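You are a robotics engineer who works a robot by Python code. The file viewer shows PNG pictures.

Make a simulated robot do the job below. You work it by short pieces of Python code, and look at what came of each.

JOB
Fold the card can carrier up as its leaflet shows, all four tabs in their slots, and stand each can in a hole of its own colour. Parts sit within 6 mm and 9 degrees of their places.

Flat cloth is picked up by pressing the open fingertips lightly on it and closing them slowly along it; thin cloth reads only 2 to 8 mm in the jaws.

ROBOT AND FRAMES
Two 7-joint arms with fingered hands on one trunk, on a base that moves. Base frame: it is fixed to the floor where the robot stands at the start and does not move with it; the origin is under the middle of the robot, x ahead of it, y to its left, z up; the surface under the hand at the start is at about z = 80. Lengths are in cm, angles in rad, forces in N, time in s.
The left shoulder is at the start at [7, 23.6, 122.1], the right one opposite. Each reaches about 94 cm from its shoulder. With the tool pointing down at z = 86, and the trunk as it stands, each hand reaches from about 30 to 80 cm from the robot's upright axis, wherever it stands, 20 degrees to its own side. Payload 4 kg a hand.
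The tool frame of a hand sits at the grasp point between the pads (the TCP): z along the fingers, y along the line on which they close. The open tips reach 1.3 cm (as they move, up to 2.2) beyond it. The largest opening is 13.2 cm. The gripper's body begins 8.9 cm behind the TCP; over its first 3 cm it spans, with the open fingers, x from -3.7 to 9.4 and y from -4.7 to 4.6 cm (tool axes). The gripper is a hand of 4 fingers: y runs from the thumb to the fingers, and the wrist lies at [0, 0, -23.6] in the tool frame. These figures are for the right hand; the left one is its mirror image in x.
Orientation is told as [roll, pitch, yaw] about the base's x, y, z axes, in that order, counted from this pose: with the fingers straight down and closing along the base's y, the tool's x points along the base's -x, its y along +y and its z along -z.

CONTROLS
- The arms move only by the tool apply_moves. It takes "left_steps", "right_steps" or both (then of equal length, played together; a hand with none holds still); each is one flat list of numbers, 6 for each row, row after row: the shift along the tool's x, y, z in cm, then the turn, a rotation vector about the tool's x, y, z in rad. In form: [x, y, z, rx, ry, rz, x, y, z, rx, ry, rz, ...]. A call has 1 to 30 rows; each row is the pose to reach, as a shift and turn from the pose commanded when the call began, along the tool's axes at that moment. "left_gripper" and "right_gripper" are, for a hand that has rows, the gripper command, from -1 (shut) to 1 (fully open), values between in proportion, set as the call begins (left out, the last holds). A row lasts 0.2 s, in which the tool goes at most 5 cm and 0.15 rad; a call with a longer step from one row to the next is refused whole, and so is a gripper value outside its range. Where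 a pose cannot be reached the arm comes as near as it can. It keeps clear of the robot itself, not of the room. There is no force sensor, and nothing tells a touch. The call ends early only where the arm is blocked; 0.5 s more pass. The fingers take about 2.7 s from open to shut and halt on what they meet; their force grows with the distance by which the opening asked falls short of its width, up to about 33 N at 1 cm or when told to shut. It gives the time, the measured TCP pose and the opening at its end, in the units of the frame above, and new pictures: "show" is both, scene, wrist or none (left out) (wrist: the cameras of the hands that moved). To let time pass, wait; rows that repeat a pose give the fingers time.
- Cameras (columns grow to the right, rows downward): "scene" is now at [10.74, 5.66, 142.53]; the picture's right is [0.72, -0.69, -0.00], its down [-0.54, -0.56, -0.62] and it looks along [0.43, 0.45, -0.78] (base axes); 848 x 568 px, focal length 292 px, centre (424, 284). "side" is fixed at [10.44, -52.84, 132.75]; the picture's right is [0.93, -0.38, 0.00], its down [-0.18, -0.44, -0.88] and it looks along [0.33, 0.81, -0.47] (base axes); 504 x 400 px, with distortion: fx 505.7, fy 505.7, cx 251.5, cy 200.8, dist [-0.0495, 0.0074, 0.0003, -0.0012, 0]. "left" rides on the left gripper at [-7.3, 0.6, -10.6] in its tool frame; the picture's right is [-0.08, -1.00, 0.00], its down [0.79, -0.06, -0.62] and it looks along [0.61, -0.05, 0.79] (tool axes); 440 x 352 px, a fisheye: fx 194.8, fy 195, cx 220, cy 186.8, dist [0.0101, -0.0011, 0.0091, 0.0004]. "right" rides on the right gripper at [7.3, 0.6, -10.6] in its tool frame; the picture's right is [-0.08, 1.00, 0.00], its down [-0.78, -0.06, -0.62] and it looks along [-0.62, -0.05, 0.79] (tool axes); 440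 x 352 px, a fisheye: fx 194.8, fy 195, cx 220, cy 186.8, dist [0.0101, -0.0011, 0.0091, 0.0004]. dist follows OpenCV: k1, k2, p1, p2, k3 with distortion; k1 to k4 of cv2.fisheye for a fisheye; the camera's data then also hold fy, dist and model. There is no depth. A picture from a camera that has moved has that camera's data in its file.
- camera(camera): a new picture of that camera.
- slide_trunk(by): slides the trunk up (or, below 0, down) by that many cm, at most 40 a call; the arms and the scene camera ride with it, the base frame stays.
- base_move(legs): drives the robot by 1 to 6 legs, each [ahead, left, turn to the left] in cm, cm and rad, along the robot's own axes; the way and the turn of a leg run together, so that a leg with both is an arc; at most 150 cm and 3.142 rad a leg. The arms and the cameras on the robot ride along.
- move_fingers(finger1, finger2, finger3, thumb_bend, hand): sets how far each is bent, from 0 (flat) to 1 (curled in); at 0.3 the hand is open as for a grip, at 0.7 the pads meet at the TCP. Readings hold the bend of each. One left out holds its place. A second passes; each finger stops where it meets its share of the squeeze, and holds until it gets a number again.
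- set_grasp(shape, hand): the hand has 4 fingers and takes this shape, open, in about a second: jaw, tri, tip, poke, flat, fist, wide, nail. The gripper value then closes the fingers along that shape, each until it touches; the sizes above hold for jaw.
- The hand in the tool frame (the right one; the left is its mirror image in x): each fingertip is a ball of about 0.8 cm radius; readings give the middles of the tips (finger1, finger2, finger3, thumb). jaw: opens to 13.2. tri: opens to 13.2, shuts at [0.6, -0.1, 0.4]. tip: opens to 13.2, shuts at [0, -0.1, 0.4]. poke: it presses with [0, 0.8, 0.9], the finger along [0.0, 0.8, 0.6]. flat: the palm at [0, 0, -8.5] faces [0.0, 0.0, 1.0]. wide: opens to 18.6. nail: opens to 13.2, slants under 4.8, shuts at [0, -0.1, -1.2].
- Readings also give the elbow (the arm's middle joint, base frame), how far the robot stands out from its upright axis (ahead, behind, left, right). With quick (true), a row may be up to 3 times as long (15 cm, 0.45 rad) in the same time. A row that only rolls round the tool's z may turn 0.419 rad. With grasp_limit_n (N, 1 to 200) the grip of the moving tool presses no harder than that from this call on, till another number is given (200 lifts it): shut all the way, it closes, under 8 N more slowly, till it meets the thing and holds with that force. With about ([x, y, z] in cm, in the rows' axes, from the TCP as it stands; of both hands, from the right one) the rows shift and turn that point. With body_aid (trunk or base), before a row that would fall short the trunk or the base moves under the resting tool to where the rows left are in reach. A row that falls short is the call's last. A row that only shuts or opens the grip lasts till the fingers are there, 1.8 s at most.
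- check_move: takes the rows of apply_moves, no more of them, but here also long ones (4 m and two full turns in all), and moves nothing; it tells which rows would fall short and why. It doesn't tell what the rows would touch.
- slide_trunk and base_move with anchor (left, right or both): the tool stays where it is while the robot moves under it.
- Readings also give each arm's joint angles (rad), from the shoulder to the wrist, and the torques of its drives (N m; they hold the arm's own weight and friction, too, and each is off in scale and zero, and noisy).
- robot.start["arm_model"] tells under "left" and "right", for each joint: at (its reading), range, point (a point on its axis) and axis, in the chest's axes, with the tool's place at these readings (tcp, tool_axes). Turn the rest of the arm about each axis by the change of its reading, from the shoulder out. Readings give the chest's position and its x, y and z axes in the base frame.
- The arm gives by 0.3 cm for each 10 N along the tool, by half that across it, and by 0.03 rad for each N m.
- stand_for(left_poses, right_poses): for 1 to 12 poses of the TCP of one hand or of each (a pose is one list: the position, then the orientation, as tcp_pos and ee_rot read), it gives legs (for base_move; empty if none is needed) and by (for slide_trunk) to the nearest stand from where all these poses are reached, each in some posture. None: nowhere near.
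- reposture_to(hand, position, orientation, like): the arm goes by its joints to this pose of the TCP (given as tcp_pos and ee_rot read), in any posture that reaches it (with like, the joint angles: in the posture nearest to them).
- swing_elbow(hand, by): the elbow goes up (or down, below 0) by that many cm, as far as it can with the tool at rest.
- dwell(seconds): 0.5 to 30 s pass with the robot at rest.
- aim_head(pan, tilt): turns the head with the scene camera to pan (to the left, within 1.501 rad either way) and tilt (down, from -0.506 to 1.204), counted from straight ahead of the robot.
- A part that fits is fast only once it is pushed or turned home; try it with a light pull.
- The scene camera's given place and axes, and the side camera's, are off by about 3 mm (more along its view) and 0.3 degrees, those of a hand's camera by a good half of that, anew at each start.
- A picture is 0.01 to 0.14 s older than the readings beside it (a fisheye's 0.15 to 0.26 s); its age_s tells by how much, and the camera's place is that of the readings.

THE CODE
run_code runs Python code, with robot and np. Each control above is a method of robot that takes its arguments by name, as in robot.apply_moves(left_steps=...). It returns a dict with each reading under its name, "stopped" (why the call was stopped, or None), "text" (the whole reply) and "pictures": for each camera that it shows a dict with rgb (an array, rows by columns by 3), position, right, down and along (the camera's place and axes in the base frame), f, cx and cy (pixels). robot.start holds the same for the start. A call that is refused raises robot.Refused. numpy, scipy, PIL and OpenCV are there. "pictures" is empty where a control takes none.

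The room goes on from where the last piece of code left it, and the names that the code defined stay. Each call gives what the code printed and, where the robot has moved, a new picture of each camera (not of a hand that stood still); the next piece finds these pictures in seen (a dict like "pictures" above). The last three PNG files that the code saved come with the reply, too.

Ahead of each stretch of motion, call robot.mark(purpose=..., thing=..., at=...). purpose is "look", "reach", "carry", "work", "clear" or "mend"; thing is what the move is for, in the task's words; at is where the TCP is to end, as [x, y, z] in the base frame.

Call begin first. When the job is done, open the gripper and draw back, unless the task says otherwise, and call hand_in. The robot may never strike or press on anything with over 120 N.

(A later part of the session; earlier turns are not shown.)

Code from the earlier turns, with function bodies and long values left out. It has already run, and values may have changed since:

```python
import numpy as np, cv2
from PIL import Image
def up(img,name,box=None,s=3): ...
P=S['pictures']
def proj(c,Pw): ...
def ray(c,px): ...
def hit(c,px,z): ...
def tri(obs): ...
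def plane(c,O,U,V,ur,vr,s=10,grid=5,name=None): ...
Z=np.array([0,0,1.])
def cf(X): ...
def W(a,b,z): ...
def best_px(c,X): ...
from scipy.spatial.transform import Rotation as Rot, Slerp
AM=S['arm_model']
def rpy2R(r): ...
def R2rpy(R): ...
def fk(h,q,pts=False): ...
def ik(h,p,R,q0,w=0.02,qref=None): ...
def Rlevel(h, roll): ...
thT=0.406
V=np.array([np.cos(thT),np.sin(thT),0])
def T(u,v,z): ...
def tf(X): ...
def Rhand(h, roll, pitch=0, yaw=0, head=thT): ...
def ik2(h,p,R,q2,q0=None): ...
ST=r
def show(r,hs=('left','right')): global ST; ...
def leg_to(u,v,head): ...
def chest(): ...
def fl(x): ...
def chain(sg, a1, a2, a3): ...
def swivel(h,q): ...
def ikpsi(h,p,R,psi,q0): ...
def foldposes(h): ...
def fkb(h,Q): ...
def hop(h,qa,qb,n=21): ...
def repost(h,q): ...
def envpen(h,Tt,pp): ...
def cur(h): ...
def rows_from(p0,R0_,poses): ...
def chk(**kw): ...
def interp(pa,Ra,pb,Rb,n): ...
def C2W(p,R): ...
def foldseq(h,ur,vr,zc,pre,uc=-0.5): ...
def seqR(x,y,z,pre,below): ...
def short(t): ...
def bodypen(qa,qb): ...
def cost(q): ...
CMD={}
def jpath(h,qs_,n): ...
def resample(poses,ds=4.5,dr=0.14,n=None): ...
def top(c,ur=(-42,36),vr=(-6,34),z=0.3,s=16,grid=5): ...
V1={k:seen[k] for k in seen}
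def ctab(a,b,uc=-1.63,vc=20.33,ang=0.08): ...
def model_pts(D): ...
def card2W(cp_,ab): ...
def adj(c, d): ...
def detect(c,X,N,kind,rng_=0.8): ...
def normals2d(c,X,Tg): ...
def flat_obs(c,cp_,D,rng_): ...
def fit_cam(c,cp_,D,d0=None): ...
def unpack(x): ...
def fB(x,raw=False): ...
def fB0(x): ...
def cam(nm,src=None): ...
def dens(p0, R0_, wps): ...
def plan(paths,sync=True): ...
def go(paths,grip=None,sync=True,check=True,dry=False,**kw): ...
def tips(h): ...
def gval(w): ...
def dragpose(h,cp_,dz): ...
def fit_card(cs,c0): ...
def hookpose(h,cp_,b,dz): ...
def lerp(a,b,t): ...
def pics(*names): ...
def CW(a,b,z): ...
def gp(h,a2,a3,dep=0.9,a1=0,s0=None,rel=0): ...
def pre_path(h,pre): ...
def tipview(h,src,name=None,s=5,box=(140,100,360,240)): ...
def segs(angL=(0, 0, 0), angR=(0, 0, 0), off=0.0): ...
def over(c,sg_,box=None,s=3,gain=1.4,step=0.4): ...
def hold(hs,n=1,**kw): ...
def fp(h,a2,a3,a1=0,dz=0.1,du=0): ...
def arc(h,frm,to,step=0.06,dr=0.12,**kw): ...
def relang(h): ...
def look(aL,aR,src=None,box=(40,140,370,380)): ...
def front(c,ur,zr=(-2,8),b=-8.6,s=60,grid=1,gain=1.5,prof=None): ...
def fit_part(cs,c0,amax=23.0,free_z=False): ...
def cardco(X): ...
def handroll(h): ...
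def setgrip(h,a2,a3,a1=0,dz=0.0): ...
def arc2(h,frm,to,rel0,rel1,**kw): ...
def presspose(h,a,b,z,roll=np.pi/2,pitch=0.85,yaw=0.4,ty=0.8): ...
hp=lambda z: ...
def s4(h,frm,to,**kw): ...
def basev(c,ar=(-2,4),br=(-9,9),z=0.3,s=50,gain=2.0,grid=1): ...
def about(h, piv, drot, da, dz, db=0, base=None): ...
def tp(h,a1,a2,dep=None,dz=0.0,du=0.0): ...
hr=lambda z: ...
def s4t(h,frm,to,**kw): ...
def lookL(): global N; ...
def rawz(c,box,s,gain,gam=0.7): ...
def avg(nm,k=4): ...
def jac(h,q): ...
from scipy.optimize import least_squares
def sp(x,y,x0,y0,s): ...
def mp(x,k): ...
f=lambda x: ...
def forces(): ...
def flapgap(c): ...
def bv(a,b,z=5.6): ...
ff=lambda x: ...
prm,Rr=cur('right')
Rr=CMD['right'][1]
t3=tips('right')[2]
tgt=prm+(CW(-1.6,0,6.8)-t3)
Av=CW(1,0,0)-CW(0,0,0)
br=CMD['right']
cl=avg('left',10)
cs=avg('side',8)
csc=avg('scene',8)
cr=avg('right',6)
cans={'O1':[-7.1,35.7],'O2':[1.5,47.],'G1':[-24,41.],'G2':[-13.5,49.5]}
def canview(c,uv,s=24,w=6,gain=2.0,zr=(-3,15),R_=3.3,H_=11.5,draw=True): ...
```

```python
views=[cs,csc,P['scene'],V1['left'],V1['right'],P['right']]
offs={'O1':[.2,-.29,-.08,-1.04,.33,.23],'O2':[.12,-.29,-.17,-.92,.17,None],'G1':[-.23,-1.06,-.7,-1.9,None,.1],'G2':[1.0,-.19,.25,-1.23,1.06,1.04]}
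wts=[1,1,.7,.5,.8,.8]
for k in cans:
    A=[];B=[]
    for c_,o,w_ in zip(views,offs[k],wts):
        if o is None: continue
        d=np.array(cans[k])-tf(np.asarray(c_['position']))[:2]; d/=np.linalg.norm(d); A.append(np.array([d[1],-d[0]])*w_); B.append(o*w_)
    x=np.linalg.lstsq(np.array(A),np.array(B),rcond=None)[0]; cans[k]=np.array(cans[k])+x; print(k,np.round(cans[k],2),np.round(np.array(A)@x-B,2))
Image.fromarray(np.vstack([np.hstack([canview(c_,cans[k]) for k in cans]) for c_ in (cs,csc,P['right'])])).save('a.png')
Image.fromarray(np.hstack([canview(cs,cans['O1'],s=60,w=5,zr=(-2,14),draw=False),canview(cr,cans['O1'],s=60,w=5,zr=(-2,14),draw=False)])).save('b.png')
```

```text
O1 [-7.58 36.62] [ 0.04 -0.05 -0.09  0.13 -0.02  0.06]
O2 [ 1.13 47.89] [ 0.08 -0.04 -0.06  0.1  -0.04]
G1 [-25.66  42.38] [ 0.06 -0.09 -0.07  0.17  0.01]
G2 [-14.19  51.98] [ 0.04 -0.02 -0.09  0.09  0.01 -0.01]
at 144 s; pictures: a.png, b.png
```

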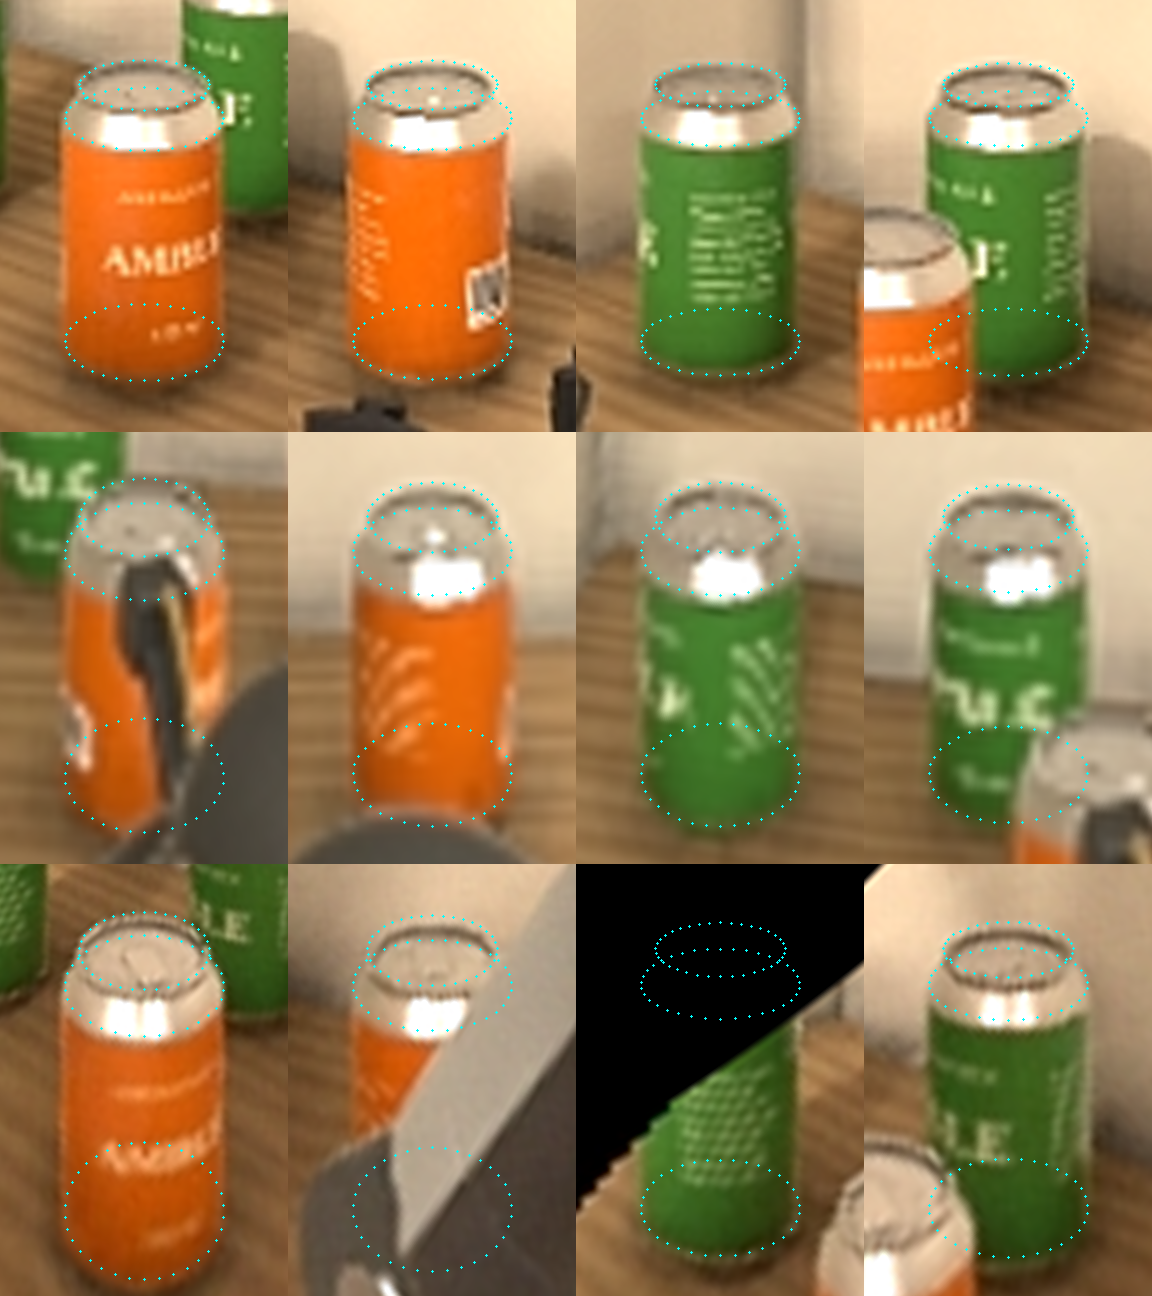

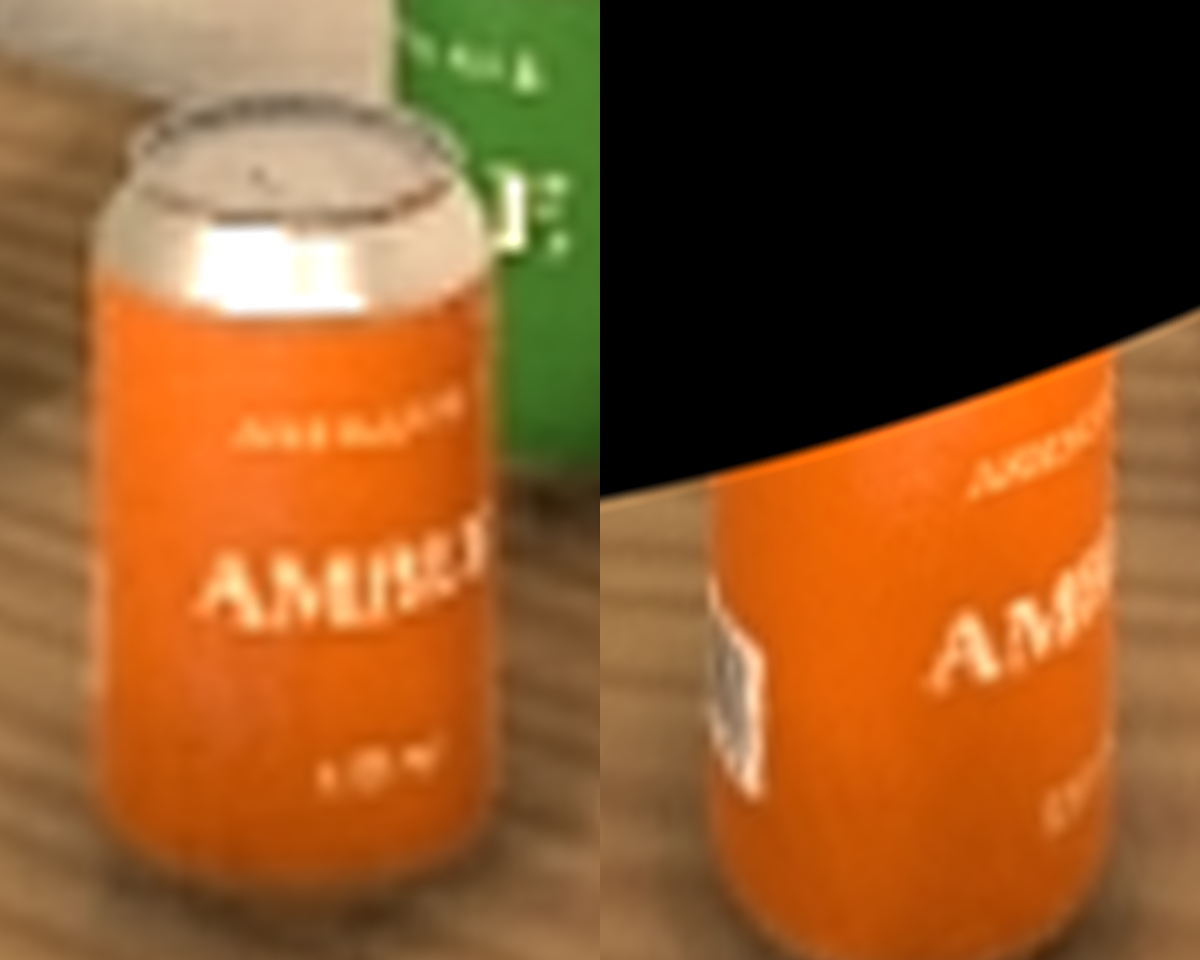

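```python
holes={'FL':tf(CW(-4.7,-4.1,0))[:2],'BL':tf(CW(-4.7,4.1,0))[:2],'FR':tf(CW(4.9,-4.1,0))[:2],'BR':tf(CW(4.9,4.1,0))[:2]}
print(holes)
def chestframe(u0,v0,hd,zc=122.1):
    return np.r_[T(u0,v0,0)[:2],zc],Rot.from_euler('z',thT+hd).as_matrix()
def ikw(h,p,R,fr,q0,lat=None):
    o,M=fr; lo,hi=np.array(AM[h]['range']).T; pc=M.T@(p-o); Rc=M.T@R
    def fun(q):
        Tt,Rt,pts=fk(h,q,True)
        return np.r_[Tt-pc,30*Rot.from_matrix(Rt@Rc.T).as_rotvec(),0.05*(q-q0),0.02*(abs(pts[3][1])-(lat or 27))]
    so=least_squares(fun,np.clip(q0,lo+.03,hi-.03),bounds=(lo+.02,hi-.02)); pts=fk(h,so.x,True)[2]
    return so.x,np.linalg.norm(so.fun[:6]),tf(o+M@pts[3])
for u0,v0,zc in ((12,-33,122),(16,-33,122),(16,-32,130)):
    fr=chestframe(u0,v0,0,zc); print('base',u0,v0,zc)
    for ck,hk,pt in (('O1','FL',1.15),('G1','FR',1.05),('O2','BL',.95),('G2','BR',.95)):
        for nm,uv in ((ck,cans[ck]),(hk,holes[hk])):
            R_=Rhand('left',np.pi/2,pt,0); q_,e_,el=ikw('left',T(*uv,8.8),R_,fr,np.array([.3,.2,-.2,1.5,0,-1.2,-1.5]))
            print(' ',nm,np.round(q_,2),round(e_,2),np.round(el,1))
```

```text
{'FL': array([-5.61,  5.49]), 'BL': array([-6.21, 13.67]), 'FR': array([3.96, 6.19]), 'BR': array([ 3.37, 14.36])}
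base 12 -33 122
  O1 [ 1.18  0.52 -1.01  1.33 -1.45 -0.67 -2.58] 0.01 [-26.3   3.3  31.6]
  FL [ 1.68  0.69 -1.9   2.49 -1.45 -0.53 -1.33] 1.89 [-31.1   2.3  44.3]
  G1 [ 1.91  0.61 -2.55  1.26 -0.49  0.14 -2.34] 0.01 [-30.    2.1  49.6]
  FR [-0.18 -0.04 -0.38  2.41 -1.45 -1.9  -2.98] 5.94 [ -9.  -29.6   7.4]
  O2 [ 1.21  0.24 -1.05  0.92 -0.97 -0.78 -2.98] 0.0 [-16.9   6.4  31.6]
  BL [ 2.13  0.41 -2.55  2.43 -0.81 -0.74 -1.4 ] 0.01 [-23.5   2.6  57.2]
  G2 [ 1.41  0.39 -1.46  0.69 -0.87 -0.28 -2.98] 0.01 [-21.6   6.6  37.1]
  BR [ 0.05  0.01 -0.31  2.24 -1.45 -1.76 -2.98] 4.15 [-10.8 -21.4   7.6]
base 16 -33 122
  O1 [ 1.13  0.58 -0.94  1.33 -1.45 -0.67 -2.67] 0.01 [-24.4   1.9  31. ]
  FL [ 1.57  0.92 -1.78  2.49 -1.45 -0.55 -1.57] 2.43 [-33.1  -2.8  41.6]
  G1 [ 1.9   0.67 -2.55  1.2  -0.48  0.18 -2.42] 0.01 [-27.4   1.3  48.9]
  FR [-0.22  0.09 -0.27  2.49 -1.45 -1.73 -2.98] 6.6 [ -9.8 -30.8   7.6]
  O2 [ 1.21  0.32 -1.06  0.96 -0.98 -0.73 -2.98] 0.0 [-15.8   5.8  31.8]
  BL [ 1.29  0.99 -1.51  2.42 -1.45 -0.84 -1.78] 0.01 [-34.7  -5.5  36.3]
  G2 [ 1.43  0.43 -1.54  0.67 -0.84 -0.18 -2.98] 0.01 [-19.1   6.2  37.8]
  BR [ 2.11  0.18 -2.46  2.36 -0.89 -0.65 -1.16] 0.0 [-11.5   4.4  58. ]
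base 16 -32 130
  O1 [ 0.81  0.48 -0.59  1.3  -1.32 -0.94 -2.98] 0.01 [-21.9  -0.6  30.3]
  FL [ 1.87  0.63 -2.55  2.47 -0.82 -0.83 -1.59] 0.02 [-26.5   3.1  56.2]
  G1 [ 1.73  0.65 -2.55  1.14 -0.36  0.12 -2.4 ] 0.01 [-26.9   3.4  52.2]
  FR [-0.21  0.14 -0.25  2.37 -1.45 -1.65 -2.98] 1.81 [-11.4 -29.6  15.7]
  O2 [ 1.55  0.23 -2.19  0.98 -0.63 -0.16 -2.26] 0.0 [-12.7   9.   47.7]
  BL [-0.08  0.39 -0.04  2.28 -1.45 -1.3  -2.98] 0.09 [-20.6 -24.7  17.8]
  G2 [ 1.32  0.4  -1.61  0.61 -0.69 -0.14 -2.98] 0.01 [-18.    6.8  41.8]
  BR [ 0.01  0.17 -0.24  2.2  -1.45 -1.57 -2.97] 0.0 [-12.6 -21.9  15.8]
at 144 s; pictures: none, as the robot has not moved
```

```python
def iky(h,p,pt,fr,lat=26,q0=None):
    o,M=fr; lo,hi=np.array(AM[h]['range']).T; pc=M.T@(p-o)
    q0=np.array([.3,.1,-.2,1.5,0,-1.2,-1.5*(1 if h=='left' else -1)])
    def fun(x):
        q=x[:7]; Tt,Rt,pts=fk(h,q,True); Rc=M.T@Rhand(h,np.pi/2,pt,x[7])
        return np.r_[Tt-pc,30*Rot.from_matrix(Rt@Rc.T).as_rotvec(),0.3*q[4],0.02*(abs(pts[3][1])-lat)]
    so=least_squares(fun,np.r_[q0,0],bounds=(np.r_[lo+.02,-1],np.r_[hi-.02,1])); pts=fk(h,so.x[:7],True)[2]
    return so.x[:7],so.x[7],np.linalg.norm(so.fun[:6]),tf(o+M@pts[3])
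for u0,v0,zc,pt in ((12,-36,122,.85),(12,-34,126,.9),(12,-43,122,.9),(12,-35,122,1.0)):
    fr=chestframe(u0,v0,0,zc); print('base',u0,v0,zc,pt)
    for ck,hk in (('O1','FL'),('G1','FR'),('O2','BL'),('G2','BR')):
        for nm,uv in ((ck,cans[ck]),(hk,holes[hk])):
            q_,y_,e_,el=iky('left',T(*uv,8.8),pt,fr)
            print(' ',nm,np.round(q_,2),'yaw',round(y_,2),'e',round(e_,2),np.round(el,1))
```

```text
base 12 -36 122 0.85
  O1 [ 0.9   0.16 -0.76  1.18 -0.26 -1.78 -2.98] yaw 1.0 e 0.0 [-14.9  -0.9  22.3]
  FL [-0.11  0.13 -0.28  2.47 -1.13 -1.99 -2.98] yaw 0.42 e 0.53 [-15.1 -30.1   7.4]
  G1 [ 1.    0.36 -0.65  0.93 -0.49 -1.46 -2.98] yaw 1.0 e 0.0 [-21.8  -0.1  26.4]
  FR [-0.    0.08 -0.51  2.38 -1.16 -1.99 -2.98] yaw 0.19 e 0.52 [-12.7 -26.7   7.3]
  O2 [ 1.49  0.13 -2.45  0.38  0.    0.84 -2.85] yaw -0.99 e 0.0 [-14.    5.   37.2]
  BL [ 0.23  0.7  -0.2   2.31 -1.45 -0.83 -2.98] yaw -0.43 e 0.02 [-33.3 -20.2  16.6]
  G2 [ 1.35  0.11 -1.19  0.31 -0.68 -0.67 -2.98] yaw 0.45 e 0.01 [-12.4   4.9  35.7]
  BR [ 0.27  0.14 -0.59  2.13 -0.87 -1.99 -2.98] yaw 0.36 e 0.05 [-14.4 -17.6   9.4]
base 12 -34 126 0.9
  O1 [ 0.81  0.18 -0.75  1.22 -0.24 -1.75 -2.98] yaw 1.0 e 0.0 [-15.5  -0.7  24.1]
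  FL [-0.08  0.67 -0.13  2.49 -1.45 -0.95 -2.98] yaw -0.41 e 1.05 [-32.6 -26.3  18.4]
  G1 [ 0.91  0.37 -0.61  0.97 -0.49 -1.44 -2.98] yaw 1.0 e 0.0 [-22.4   0.4  28.1]
  FR [ 0.19  0.62 -0.49  2.43 -1.45 -0.98 -2.98] yaw -0.65 e 0.02 [-30.3 -19.   18. ]
  O2 [ 1.5   0.16 -2.49  0.51  0.    0.76 -2.85] yaw -1.0 e 0.0 [-14.9   7.   41.2]
  BL [ 0.12  0.61 -0.2   2.3  -1.45 -0.99 -2.98] yaw -0.33 e 0.02 [-30.9 -20.9  17.9]
  G2 [ 1.29  0.1  -1.12  0.31 -0.65 -0.74 -2.98] yaw 0.51 e 0.01 [-12.2   6.5  37.8]
  BR [ 0.33  0.52 -0.48  2.22 -1.45 -1.02 -2.98] yaw -0.52 e 0.01 [-27.4 -14.8  17.8]
base 12 -43 122 0.9
  O1 [ 1.87  0.27 -2.55  1.26 -0.45 -0.07 -2.02] yaw -0.02 e 0.0 [-18.9  -3.2  49.6]
  FL [ 0.31  0.79 -0.29  2.31 -1.45 -0.7  -2.98] yaw -0.54 e 0.01 [-35.4 -25.8  19.1]
  G1 [ 1.39  0.16 -1.1   0.14 -0.68 -0.72 -2.98] yaw 0.7 e 0.01 [-14.2  -2.   37.2]
  FR [ 0.15 -0.03 -0.41  2.15 -1.16 -1.99 -2.98] yaw 0.29 e 0.86 [ -9.2 -28.2   8.3]
  O2 [ 1.46 -0.1  -2.55  0.2  -0.37  0.49 -2.31] yaw -0.25 e 1.57 [-6.2 -2.5 35.8]
  BL [ 0.48  0.67 -0.37  2.06 -1.45 -0.82 -2.98] yaw -0.4 e 0.01 [-32.  -20.7  18.7]
  G2 [ 1.45  0.08 -2.55  0.19 -0.33  0.47 -2.27] yaw -0.06 e 4.31 [-12.3  -2.2  35.4]
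  BR [ 0.64  0.52 -0.58  1.97 -1.43 -0.86 -2.98] yaw -0.53 e 0.01 [-27.3 -15.8  18.8]
base 12 -35 122 1.0
  O1 [ 1.99  0.28 -2.55  1.53 -0.63 -0.13 -1.74] yaw 0.14 e 0.0 [-19.3   3.6  53.5]
  FL [ 0.3   0.98 -0.33  2.48 -1.45 -0.47 -2.98] yaw -0.78 e 0.01 [-39.7 -19.6  23.7]
  G1 [ 1.82  0.33 -2.55  1.03 -0.82  0.06 -1.63] yaw 0.68 e 0.0 [-21.    4.6  47.9]
  FR [-0.05  0.04 -0.47  2.35 -1.1  -1.99 -2.98] yaw 0.28 e 3.35 [-11.2 -27.3   7.2]
  O2 [ 1.6   0.1  -2.55  0.52 -0.14  0.78 -2.76] yaw -0.91 e 0.0 [-13.1   6.4  40.7]
  BL [ 2.17  0.19 -2.55  2.31 -0.88 -0.49 -0.99] yaw 0.27 e 0.0 [-16.2   1.4  59.6]
  G2 [ 1.46  0.14 -2.55  0.17 -0.27  0.81 -2.59] yaw -0.44 e 0.0 [-14.6   5.8  36. ]
  BR [ 0.16 -0.05 -0.38  2.11 -1.09 -1.99 -2.98] yaw 0.38 e 2.67 [ -8.7 -20.    8.4]
at 144 s; pictures: none, as the robot has not moved
```

```python
def iky(h,p,pt,fr,lat=26,yaw=None):
    o,M=fr; lo,hi=np.array(AM[h]['range']).T; pc=M.T@(p-o)
    q0=np.array([.3,.1,-.2,1.5,0,-1.2,1.57])
    def fun(x):
        q=x[:7]; Tt,Rt,pts=fk(h,q,True); Rc=M.T@Rhand(h,np.pi/2,pt,x[7])
        return np.r_[Tt-pc,30*Rot.from_matrix(Rt@Rc.T).as_rotvec(),0.3*q[4] if yaw is None else 30*(x[7]-yaw),0.02*(abs(pts[3][1])-lat)]
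    so=least_squares(fun,np.r_[q0,0],bounds=(np.r_[lo+.02,-1],np.r_[hi-.02,1])); pts=fk(h,so.x[:7],True)[2]
    return so.x[:7],so.x[7],np.linalg.norm(so.fun[:6]),tf(o+M@pts[3])
for u0,v0,zc,pt in ((12,-36,122,.85),(12,-34,126,.9),(12,-43,122,.9),(12,-35,122,1.0)):
    fr=chestframe(u0,v0,0,zc); print('base',u0,v0,zc,pt)
    for ck,hk in (('O1','FL'),('G1','FR'),('O2','BL'),('G2','BR')):
        for nm,uv in ((ck,cans[ck]),(hk,holes[hk])):
            q_,y_,e_,el=iky('left',T(*uv,8.8),pt,fr)
            print(' ',nm,np.round(q_,2),'yaw',round(y_,2),'e',round(e_,2),np.round(el,1))
```

```text
base 12 -36 122 0.85
  O1 [ 0.46  0.09 -0.21  1.63 -0.   -1.37  1.84] yaw 0.06 e 0.0 [-14.  -11.2  12.4]
  FL [-0.15 -0.18  0.02  2.48  0.96 -1.99 -0.09] yaw -0.75 e 0.01 [ -5.2 -31.2   7.8]
  G1 [ 0.64  0.05  0.28  1.32  0.   -1.24  1.38] yaw 0.11 e 0.0 [-14.   -6.1  16.2]
  FR [-0.1   0.3  -0.45  2.49 -0.63 -1.59  2.57] yaw -0.2 e 0.02 [-20.5 -29.7   8.4]
  O2 [ 0.91  0.03 -0.55  0.96 -0.11 -1.16  2.33] yaw 0.15 e 0.0 [-10.9  -0.3  22.9]
  BL [-0.16  0.09 -0.16  2.39  0.   -1.5   1.67] yaw -0.1 e 0.0 [-14.  -31.7   7.4]
  G2 [ 0.99  0.1  -0.34  0.72 -0.01 -1.03  2.1 ] yaw 0.3 e 0.0 [-13.8   1.3  25.8]
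  BR [-0.05  0.11 -0.38  2.31  0.   -1.51  1.7 ] yaw -0.29 e 0.0 [-14.  -28.1   7.3]
base 12 -34 126 0.9
  O1 [ 0.39  0.09 -0.2   1.63 -0.   -1.35  1.84] yaw 0.05 e 0.0 [-14.  -11.2  15.3]
  FL [ 1.45  0.57 -2.55  2.48  1.16 -1.81  2.98] yaw 0.3 e 0.01 [-28.7   2.3  40. ]
  G1 [ 0.58  0.05  0.28  1.32  0.   -1.23  1.39] yaw 0.12 e 0.0 [-14.   -5.8  18.8]
  FR [-0.4   0.11 -0.37  2.47  0.   -1.4   1.5 ] yaw -0.44 e 0.0 [-14.  -38.   12.9]
  O2 [ 0.85  0.04 -0.55  0.97 -0.11 -1.16  2.34] yaw 0.16 e 0.0 [-11.    0.6  25.2]
  BL [-0.25  0.09 -0.15  2.36  0.   -1.44  1.65] yaw -0.11 e 0.0 [-14.  -32.8  11.7]
  G2 [ 0.94  0.1  -0.34  0.74 -0.   -1.04  2.13] yaw 0.32 e 0.0 [-13.9   2.3  28. ]
  BR [-0.14  0.11 -0.37  2.29  0.   -1.45  1.65] yaw -0.32 e 0.0 [-14.  -29.2  11.3]
base 12 -43 122 0.9
  O1 [ 0.72  0.1  -0.34  1.26 -0.   -1.32  2.06] yaw 0.2 e 0.0 [-14.  -11.3  18. ]
  FL [-0.15  0.09 -0.18  2.4  -0.   -1.58  1.67] yaw -0.11 e 0.0 [-14.  -38.3   7.3]
  G1 [ 0.97  0.07  0.43  0.79  0.04 -1.11  1.05] yaw -0.08 e 0.0 [-15.1  -6.2  25. ]
  FR [-0.03  0.11 -0.41  2.32 -0.   -1.58  1.72] yaw -0.3 e 0.0 [-14.  -34.5   7.4]
  O2 [ 1.26 -0.14 -0.04  0.18 -0.   -0.76  1.57] yaw -0.15 e 1.06 [-6.4 -2.7 34.8]
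  BL [ 0.08  0.09 -0.18  2.17  0.   -1.57  1.74] yaw -0.04 e 0.0 [-14.  -30.4   7.8]
  G2 [ 1.27  0.03  0.01  0.18  0.   -0.72  1.57] yaw 0.03 e 3.89 [-12.5  -2.3  34.8]
  BR [ 0.19  0.11 -0.42  2.08  0.   -1.56  1.86] yaw -0.17 e 0.0 [-14.  -27.    8.6]
base 12 -35 122 1.0
  O1 [ 0.55  0.1  -0.25  1.57 -0.   -1.55  1.97] yaw 0.18 e 0.0 [-14.   -7.7  14.1]
  FL [-0.06  0.3  -0.41  2.49 -0.47 -1.99  2.86] yaw 0.4 e 0.4 [-20.4 -27.3   8.4]
  G1 [ 0.74  0.04  0.36  1.23  0.   -1.41  1.17] yaw -0.04 e 0.0 [-14.   -2.7  18.6]
  FR [-0.17  0.13 -0.44  2.49 -0.06 -1.72  1.74] yaw -0.36 e 0.01 [-14.6 -31.2   7.5]
  O2 [ 0.95 -0.04 -0.39  0.87 -0.14 -1.27  2.2 ] yaw 0.14 e 0.0 [-8.8  1.5 24.4]
  BL [-0.06  0.09 -0.18  2.37 -0.   -1.73  1.72] yaw -0.06 e 0.0 [-14.  -27.2   7.3]
  G2 [ 1.06  0.06 -0.13  0.62 -0.04 -1.12  1.84] yaw 0.18 e 0.0 [-12.9   3.4  27.9]
  BR [ 0.06  0.11 -0.43  2.28 -0.   -1.73  1.81] yaw -0.22 e 0.0 [-14.  -23.4   7.6]
at 144 s; pictures: none, as the robot has not moved
```

```python
print(ST['left_fingertips'],ST['left_grip_width'])
RL=lambda pt,yw: Rhand('left',np.pi/2,pt,yw)
pl,Rl=cur('left'); pr,Rr=cur('right')
def slp(Ra,Rb,t): return Slerp([0,1],Rot.from_matrix([Ra,Rb]))(t).as_matrix()
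Rready=RL(0.8,0.08)
pathL=[(T(-8,-7,11),slp(Rl,Rready,0.2),3.5),(T(-16,-4,17),slp(Rl,Rready,0.6),4),(T(-22,4,19),Rready,4)]
pathR=[(T(6,0,15),Rhand('right',np.pi/2,0.8,0.45),4.5),(T(22,-19,8),Rhand('right',np.pi/2,0.8,0.25),4.5),(T(32,-36,-7),Rhand('right',np.pi/2,0.9,0.05),4.5)]
go({'left':pathL,'right':pathR},dry=True)
fr=chestframe(6.4,-61.9,-0.007)
for p_,R_,_ in pathR:
    q_,e_,el=ikw('right',p_,R_,fr,np.array(ST['right_joint angles'])); print(np.round(q_,2),round(e_,2),np.round(el,1))
q_=np.array(ST['left_joint angles'])
for p_,R_,_ in pathL:
    q_,e_,el=ikw('left',p_,R_,fr,q_); print(np.round(q_,2),round(e_,2),np.round(el,1))
```

```text
[[-2.3, 2.08, 0.41], [0.02, 2.05, 0.56], [2.26, 2.16, 0.46], [0.0, -2.19, 0.41]] 2.58
rows 15 left hand would fall short: row 11, 12, 13, 14, 15 (row 11: the arm would meet the robot's body; short by 0.9 cm and 0.07 rad; another posture of the arm reaches the last pose; with body_aid the robot looks for a place from which the rows are in reach)
right hand would fall short: row 4, 5, 6, 7, 8, 9, 10, 11, 12, 13, 14, 15 (row 4: the arm would meet the robot's body; short by 2.9 cm and 0.017 rad; another posture of the arm reaches the last pose; with body_aid the robot looks for a place from which the rows are in reach)
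[ 0.31 -0.18 -0.4   1.93  0.24 -1.52  1.3 ] 0.01 [ 22.8 -42.1  10.8]
[-0.23 -0.38  0.34  2.49 -1.45 -1.33  2.31] 0.94 [ 18.1 -60.    9.7]
[-1.09  0.09  0.1   2.41 -0.14 -0.65  1.71] 0.0 [ 33.2 -84.6  23.2]
[-0.22  0.15 -0.63  2.12  0.82 -0.33 -0.  ] 0.0 [-20.4 -59.9   7.8]
[ 0.17  0.1  -0.54  2.25  1.45 -1.   -0.02] 0.0 [-18.7 -46.4   8.4]
[ 0.43  0.16 -0.12  1.98  0.65 -1.65  1.16] 0.0 [-22.  -37.8  12.3]
at 144 s; pictures: scene, side
```

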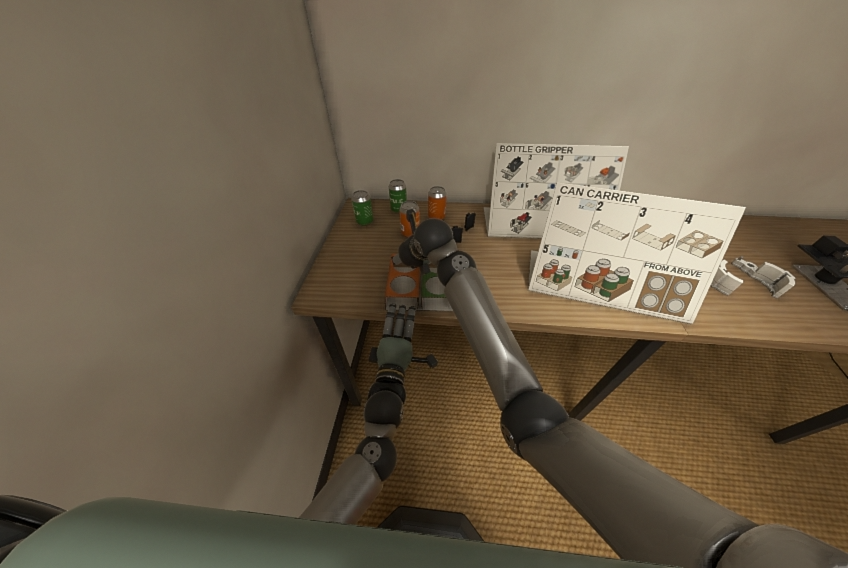

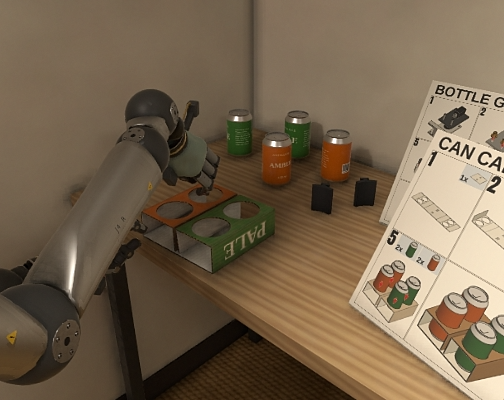

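```python
import io,contextlib,re
def dry(paths,sync=True):
    b=io.StringIO()
    with contextlib.redirect_stdout(b): go(paths,dry=True,sync=sync)
    return b.getvalue().strip()[:330]
RR=lambda pt,yw: Rhand('right',np.pi/2,pt,yw)
for nm,pa in {
 'a':[(T(10,6,14),RR(.75,.4),4.5),(T(26,-4,10),RR(.6,.2),4.5),(T(33,-20,-3),RR(.6,.05),4.5),(T(33,-34,-9),RR(.7,.0),4.5)],
 'b':[(T(12,5,14),RR(.6,.5),4.5),(T(28,-6,8),RR(.4,.3),4.5),(T(36,-20,-5),RR(.5,.1),4.5),(T(36,-34,-10),RR(.7,.0),4.5)],
 'c':[(T(12,5,14),RR(.7,.2),4.5),(T(30,-5,10),RR(.6,-.1),4.5),(T(38,-18,-5),RR(.6,-.2),4.5),(T(38,-34,-10),RR(.8,-.2),4.5)],
 'd':[(T(12,5,14),RR(.6,.6),4.5),(T(28,-6,8),RR(.4,.6),4.5),(T(34,-20,-5),RR(.5,.5),4.5),(T(32,-34,-10),RR(.7,.3),4.5)]}.items():
    print(nm,dry({'right':pa}))
for nm,pa in {
 'a':pathL,
 'b':[(T(-10,-7,11),slp(Rl,RL(0.2,0),0.4),3.5),(T(-18,-2,16),RL(.3,0.05),4),(T(-22,10,19),RL(.8,.08),4)],
 'c':[(T(-10,-7,11),slp(Rl,RL(0.2,-.1),0.4),3.5),(T(-18,-2,16),RL(.3,-.05),4),(T(-22,10,19),RL(.8,-.05),4)],
 'd':[(T(-10,-7,11),slp(Rl,RL(0.2,.2),0.4),3.5),(T(-18,-2,16),RL(.3,.2),4),(T(-22,10,19),RL(.8,.15),4)]}.items():
    print(nm,dry({'left':pa}))
print(robot.check_move(left_steps=[0,0,1,0,0,0]).keys())
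```

```text
a rows 16 every row is in reach
b rows 17 every row is in reach
c rows 18 every row is in reach
d rows 17 every row is in reach
a rows 14 left hand would fall short: row 10, 11, 12, 13, 14 (row 10: the arm would meet the robot's body; short by 1.0 cm and 0.07 rad; another posture of the arm reaches the last pose; with body_aid the robot looks for a place from which the rows are in reach)
b rows 17 every row is in reach
c rows 17 every row is in reach
d rows 17 every row is in reach
dict_keys(['stopped', 'text', 'every row is in reach', 'left fingertips at the last pose, as now bent (base frame)', 'pictures'])
at 144 s; pictures: scene, side
```

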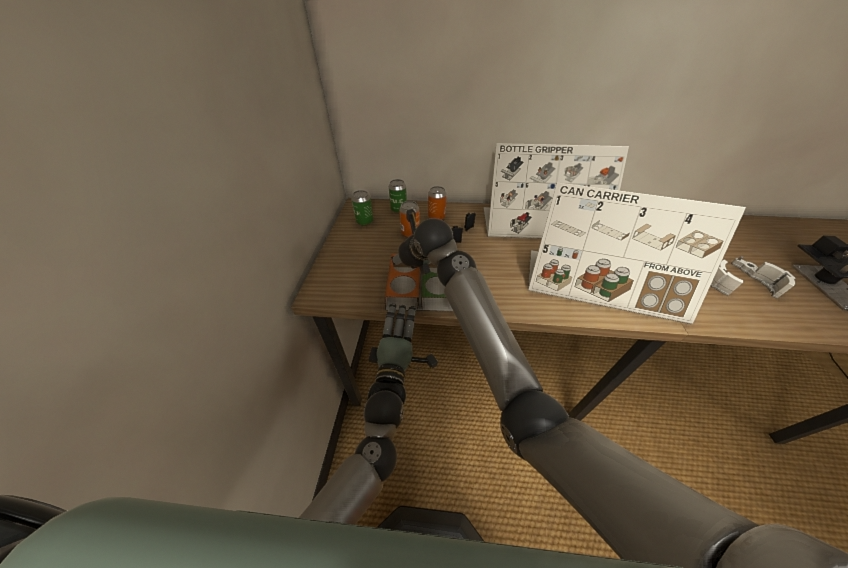

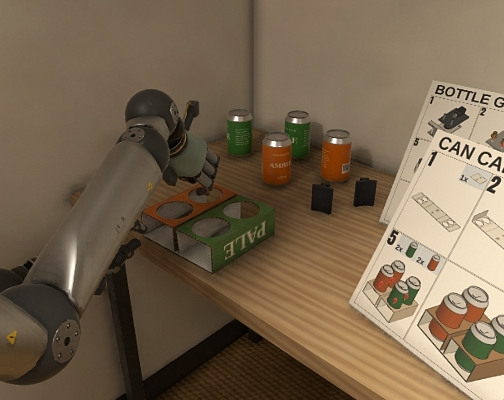

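```python
GZ=1.0; HG=8.4
def canpose(uv,zb,pt,yw,g=(0,-0.05,GZ)):
    R_=RL(pt,yw); return T(uv[0],uv[1],zb+HG)-R_@np.array(g),R_
def chkseq(seq,shift=0,dz=0):
    rows=rows_from(*cur('left'),[(p_-shift*V-dz*Z if i>=npre else p_,R_) for i,(p_,R_) in enumerate(seq)])
    try: return chk(left_steps=rows)[:260]
    except robot.Refused as e: return 'refused '+str(e)[:200]
pre=[(T(-10,-7,11),slp(Rl,RL(0.2,0),0.4)),(T(-18,-2,16),RL(.3,0.05)),(T(-22,10,19),RL(.8,.08))]; npre=3
YC={'G1':.1,'O1':-.13,'G2':-.04,'O2':-.24}; YH={'FR':-.45,'FL':-.27,'BR':-.45,'BL':-.3}
for v0,dz,pt in ((-44,0,.8),(-44,0,.7),(-46,0,.75),(-42,6,.75)):
  for ck,hk in (('G1','FR'),('O1','FL')):
    sq=pre+[canpose(cans[ck],0,pt,YC[ck]),canpose(cans[ck],7,pt,YC[ck]),canpose(holes[hk],7,pt,YH[hk]),canpose(holes[hk],.3,pt,YH[hk])]
    print(v0,dz,pt,ck,hk,chkseq(sq,v0+61.9,dz))
for v0,dz,pt in ((-35.5,0,.9),(-36.5,0,.85),(-35,4,.85)):
  for ck,hk in (('G2','BR'),('O2','BL')):
    sq=pre+[canpose(cans[ck],0,pt,YC[ck]),canpose(cans[ck],7,pt,YC[ck]),canpose(holes[hk],7,pt,YH[hk]),canpose(holes[hk],.3,pt,YH[hk])]
    print(v0,dz,pt,ck,hk,chkseq(sq,v0+61.9,dz))
```

```text
-44 0 0.8 G1 FR every row is in reach
-44 0 0.8 O1 FL every row is in reach
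-44 0 0.7 G1 FR left hand would fall short: row 6, 7 (row 6: the arm would meet the robot's body; short by 18.4 cm and 0.244 rad; another posture of the arm reaches the last pose; with body_aid the robot looks for a place from which the rows are in reach)
-44 0 0.7 O1 FL left hand would fall short: row 6 (row 6: joint 4 at its end (1 is at the shoulder); short by 0.7 cm and 0.0 rad; another posture of the arm reaches the last pose; with body_aid the robot looks for a place from which the rows are in reach)
-46 0 0.75 G1 FR every row is in reach
-46 0 0.75 O1 FL every row is in reach
-42 6 0.75 G1 FR every row is in reach
-42 6 0.75 O1 FL every row is in reach
-35.5 0 0.9 G2 BR left hand would fall short: row 6, 7 (row 6: the arm would meet the other arm; short by 19.6 cm and 0.227 rad; another posture of the arm reaches the last pose; with body_aid the robot looks for a place from which the rows are in reach)
-35.5 0 0.9 O2 BL left hand would fall short: row 4, 5, 6, 7 (row 4: the arm would meet the other arm; short by 5.8 cm and 0.087 rad; another posture of the arm reaches the last pose; with body_aid the robot looks for a place from which the rows are in reach)
-36.5 0 0.85 G2 BR left hand would fall short: row 6, 7 (row 6: the arm would meet the other arm; short by 18.8 cm and 0.209 rad; another posture of the arm reaches the last pose; with body_aid the robot looks for a place from which the rows are in reach)
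-36.5 0 0.85 O2 BL left hand would fall short: row 4, 5, 6, 7 (row 4: the arm would meet the other arm; short by 6.1 cm and 0.087 rad; another posture of the arm reaches the last pose; with body_aid the robot looks for a place from which the rows are in reach)
-35 4 0.85 G2 BR every row is in reach
-35 4 0.85 O2 BL left hand would fall short: row 4, 5, 6, 7 (row 4: the arm would meet the other arm; short by 7.1 cm and 0.105 rad; another posture of the arm reaches the last pose; with body_aid the robot looks for a place from which the rows are in reach)
at 144 s; pictures: scene, side
```

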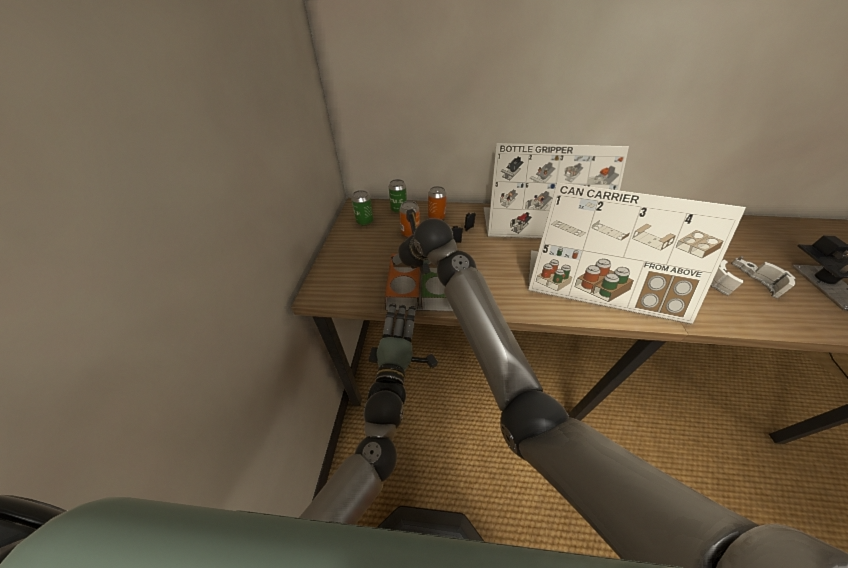

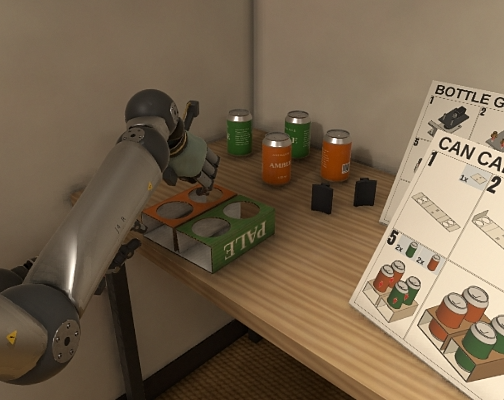

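```python
pathR=[(T(10,6,14),RR(.75,.4),4.5),(T(26,-4,10),RR(.6,.2),4.5),(T(33,-20,-3),RR(.6,.05),4.5),(T(33,-34,-9),RR(.7,.0),4.5)]
pathL=[(T(-10,-7,11),slp(Rl,RL(0.2,0),0.4),3.5),(T(-18,-2,16),RL(.3,0.05),4),(T(-23,12,19),RL(.8,.08),4)]
robot.mark(purpose='reach',thing='first green can',at=list(pathL[-1][0]))
go({'left':pathL,'right':pathR},grip={'left':gval(9.8)})
print(ST['left_fingertips'],ST['stands out'])
```

```text
t 148.1 stopped None base [-28.67, -7.85, 0.399] [  6.4  -61.89] chest z 122.14
left tcp [-23.08  11.93  19.39] rot [-0.001, -0.77, 0.485] w 9.63 q [0.578, 0.042, 0.063, 1.726, 0.138, -1.532, 1.442] elb [-18.5  -33.35  14.73] tq [16.55, 2.3, 0.8, 7.4, -0.18, 0.84, -0.04]
right tcp [ 33.34 -33.68  -9.7 ] rot [0.0, 0.877, -2.726] w 0.45 q [-1.005, -0.199, 0.291, 2.218, -0.368, -0.3, 1.578] elb [ 23.86 -82.42  21.17] tq [-7.07, -0.17, 0.9, 6.98, 0.12, 0.61, -0.01]
   left rows 17 err [-0.08 -0.07  0.39] [-0.001 -0.001 -0.002]
   right rows 17 err [ 0.34  0.32 -0.7 ] [0.006 0.    0.01 ]
[[-2.35, 5.76, 0.59], [-0.06, 5.67, 0.47], [2.31, 5.74, 0.64], [0.0, -5.86, 0.38]] [76.4, 28.8, 37.2, 32.1]
at 148 s; pictures: scene, right, left, side
```

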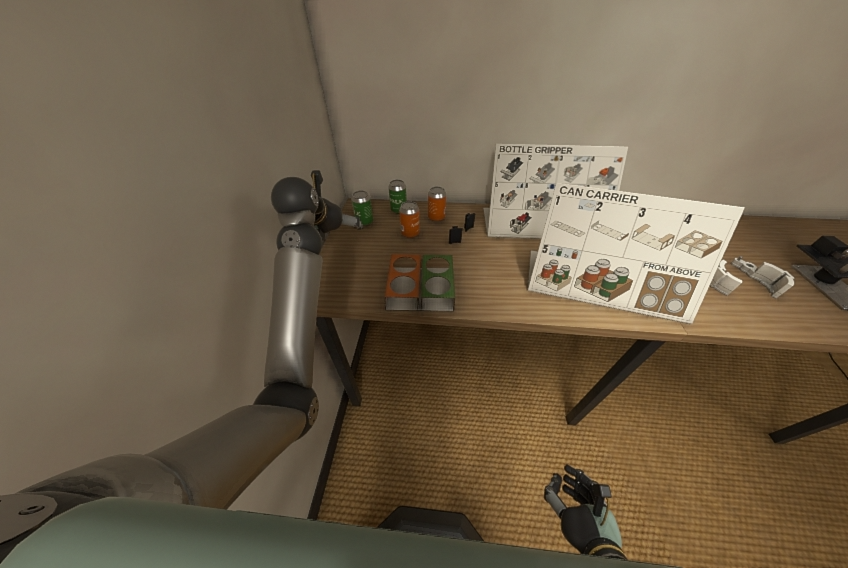

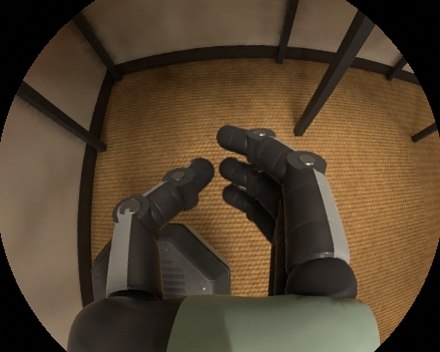

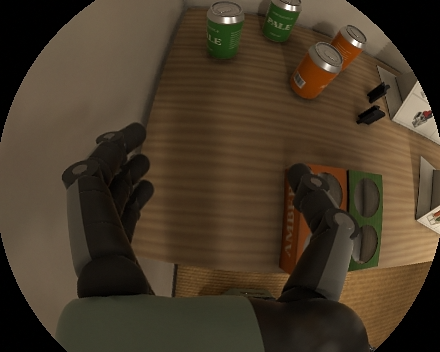

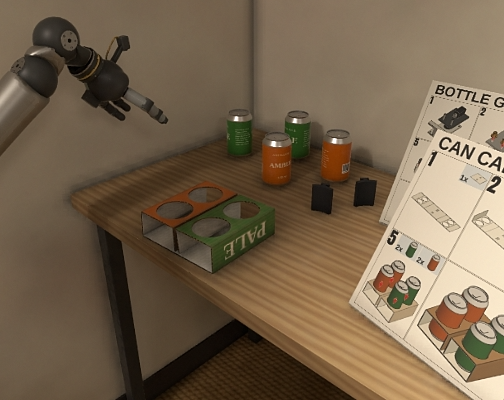

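```python
GZ=0.5
def canpose(uv,zb,pt,yw,g=(0,-0.05,0.5)):
    R_=RL(pt,yw); return T(uv[0],uv[1],zb+HG)-R_@np.array(g),R_
pre=[]; npre=0
def mid(a,b,t=.5): return (a[0]+(b[0]-a[0])*t,slp(a[1],b[1],t))
def cyc(ck,hk,pt):
    A_=canpose(cans[ck],7,pt,YC[ck]); B_=canpose(holes[hk],7,pt,YH[hk])
    return [canpose(cans[ck],0,pt,YC[ck]),A_,mid(A_,B_),B_,canpose(holes[hk],.3,pt,YH[hk]),canpose(holes[hk],6,pt,YH[hk])]
for v0,dz,pt in ((-44,0,.8),(-45,0,.8),(-46,0,.8),(-43,5,.8)):
    print(v0,dz,pt,chkseq(cyc('G1','FR',pt)+cyc('O1','FL',pt),v0+61.9,dz))
for v0,dz,pt in ((-35.5,0,.9),(-36.5,0,.9),(-36.5,0,.85),(-35,4,.9)):
    print(v0,dz,pt,chkseq(cyc('G2','BR',pt)+cyc('O2','BL',pt),v0+61.9,dz))
```

```text
-44 0 0.8 every row is in reach
-45 0 0.8 every row is in reach
-46 0 0.8 every row is in reach
-43 5 0.8 every row is in reach
-35.5 0 0.9 every row is in reach
-36.5 0 0.9 every row is in reach
-36.5 0 0.85 every row is in reach
-35 4 0.9 every row is in reach
at 148 s; pictures: scene, side
```

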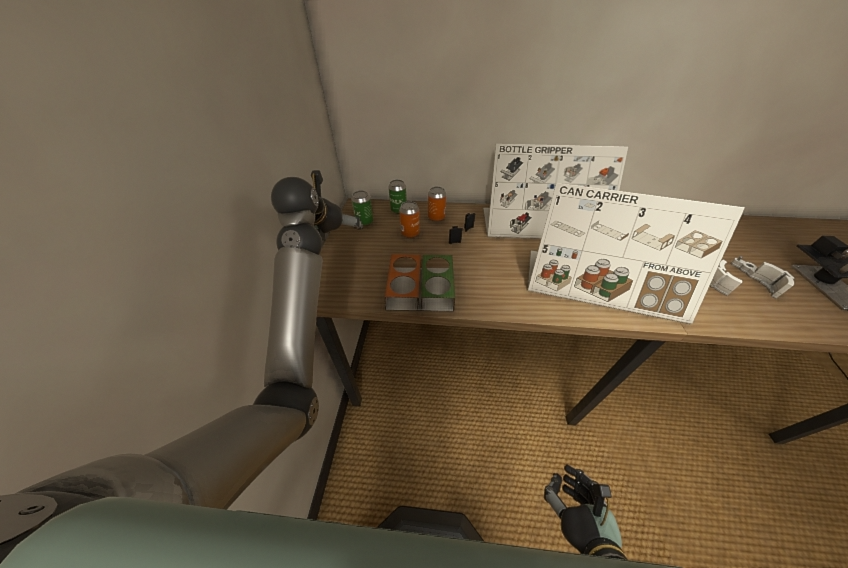

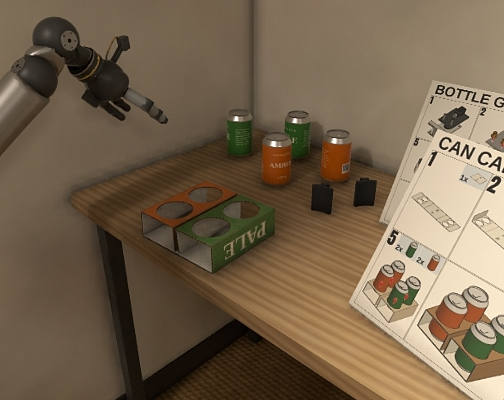

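```python
V4={n:avg(n,6) for n in ('side','scene','left')}
robot.mark(purpose='reach',thing='first green can',at=list(T(-23,29,19.4)))
r=robot.base_move(legs=[[17.0,0,0]]); show(r); CMD.clear()
V5={n:avg(n,6) for n in ('side','scene','left')}
Image.fromarray(np.vstack([np.hstack([canview(c_,cans[k]) for k in cans]) for c_ in (V4['left'],V5['left'],V5['scene'])])).save('a.png')
Image.fromarray(np.hstack([basev(V5['side'],(-11,11),(-10,10),z=5.6,s=30),basev(V5['scene'],(-11,11),(-10,10),z=5.6,s=30)])).save('b.png')
```

```text
t 150.2 stopped None base [-12.82, -0.93, 0.396] [  6.3 -44.6] chest z 122.11
left tcp [-22.66  28.77  19.45] rot [0.001, -0.774, 0.481] w 9.63 q [0.574, 0.042, 0.061, 1.73, 0.138, -1.527, 1.442] elb [-18.56 -16.11  14.68] tq [16.35, 2.17, 0.95, 7.39, -0.18, 0.79, -0.02]
right tcp [ 33.58 -17.1   -9.55] rot [0.0, 0.874, -2.736] w 0.45 q [-1.007, -0.208, 0.288, 2.222, -0.36, -0.307, 1.571] elb [ 23.61 -65.82  21.26] tq [-7.5, -1.03, 0.54, 7.02, 0.02, 0.72, 0.04]
at 150 s; pictures: scene, right, left, side, a.png, b.png
```

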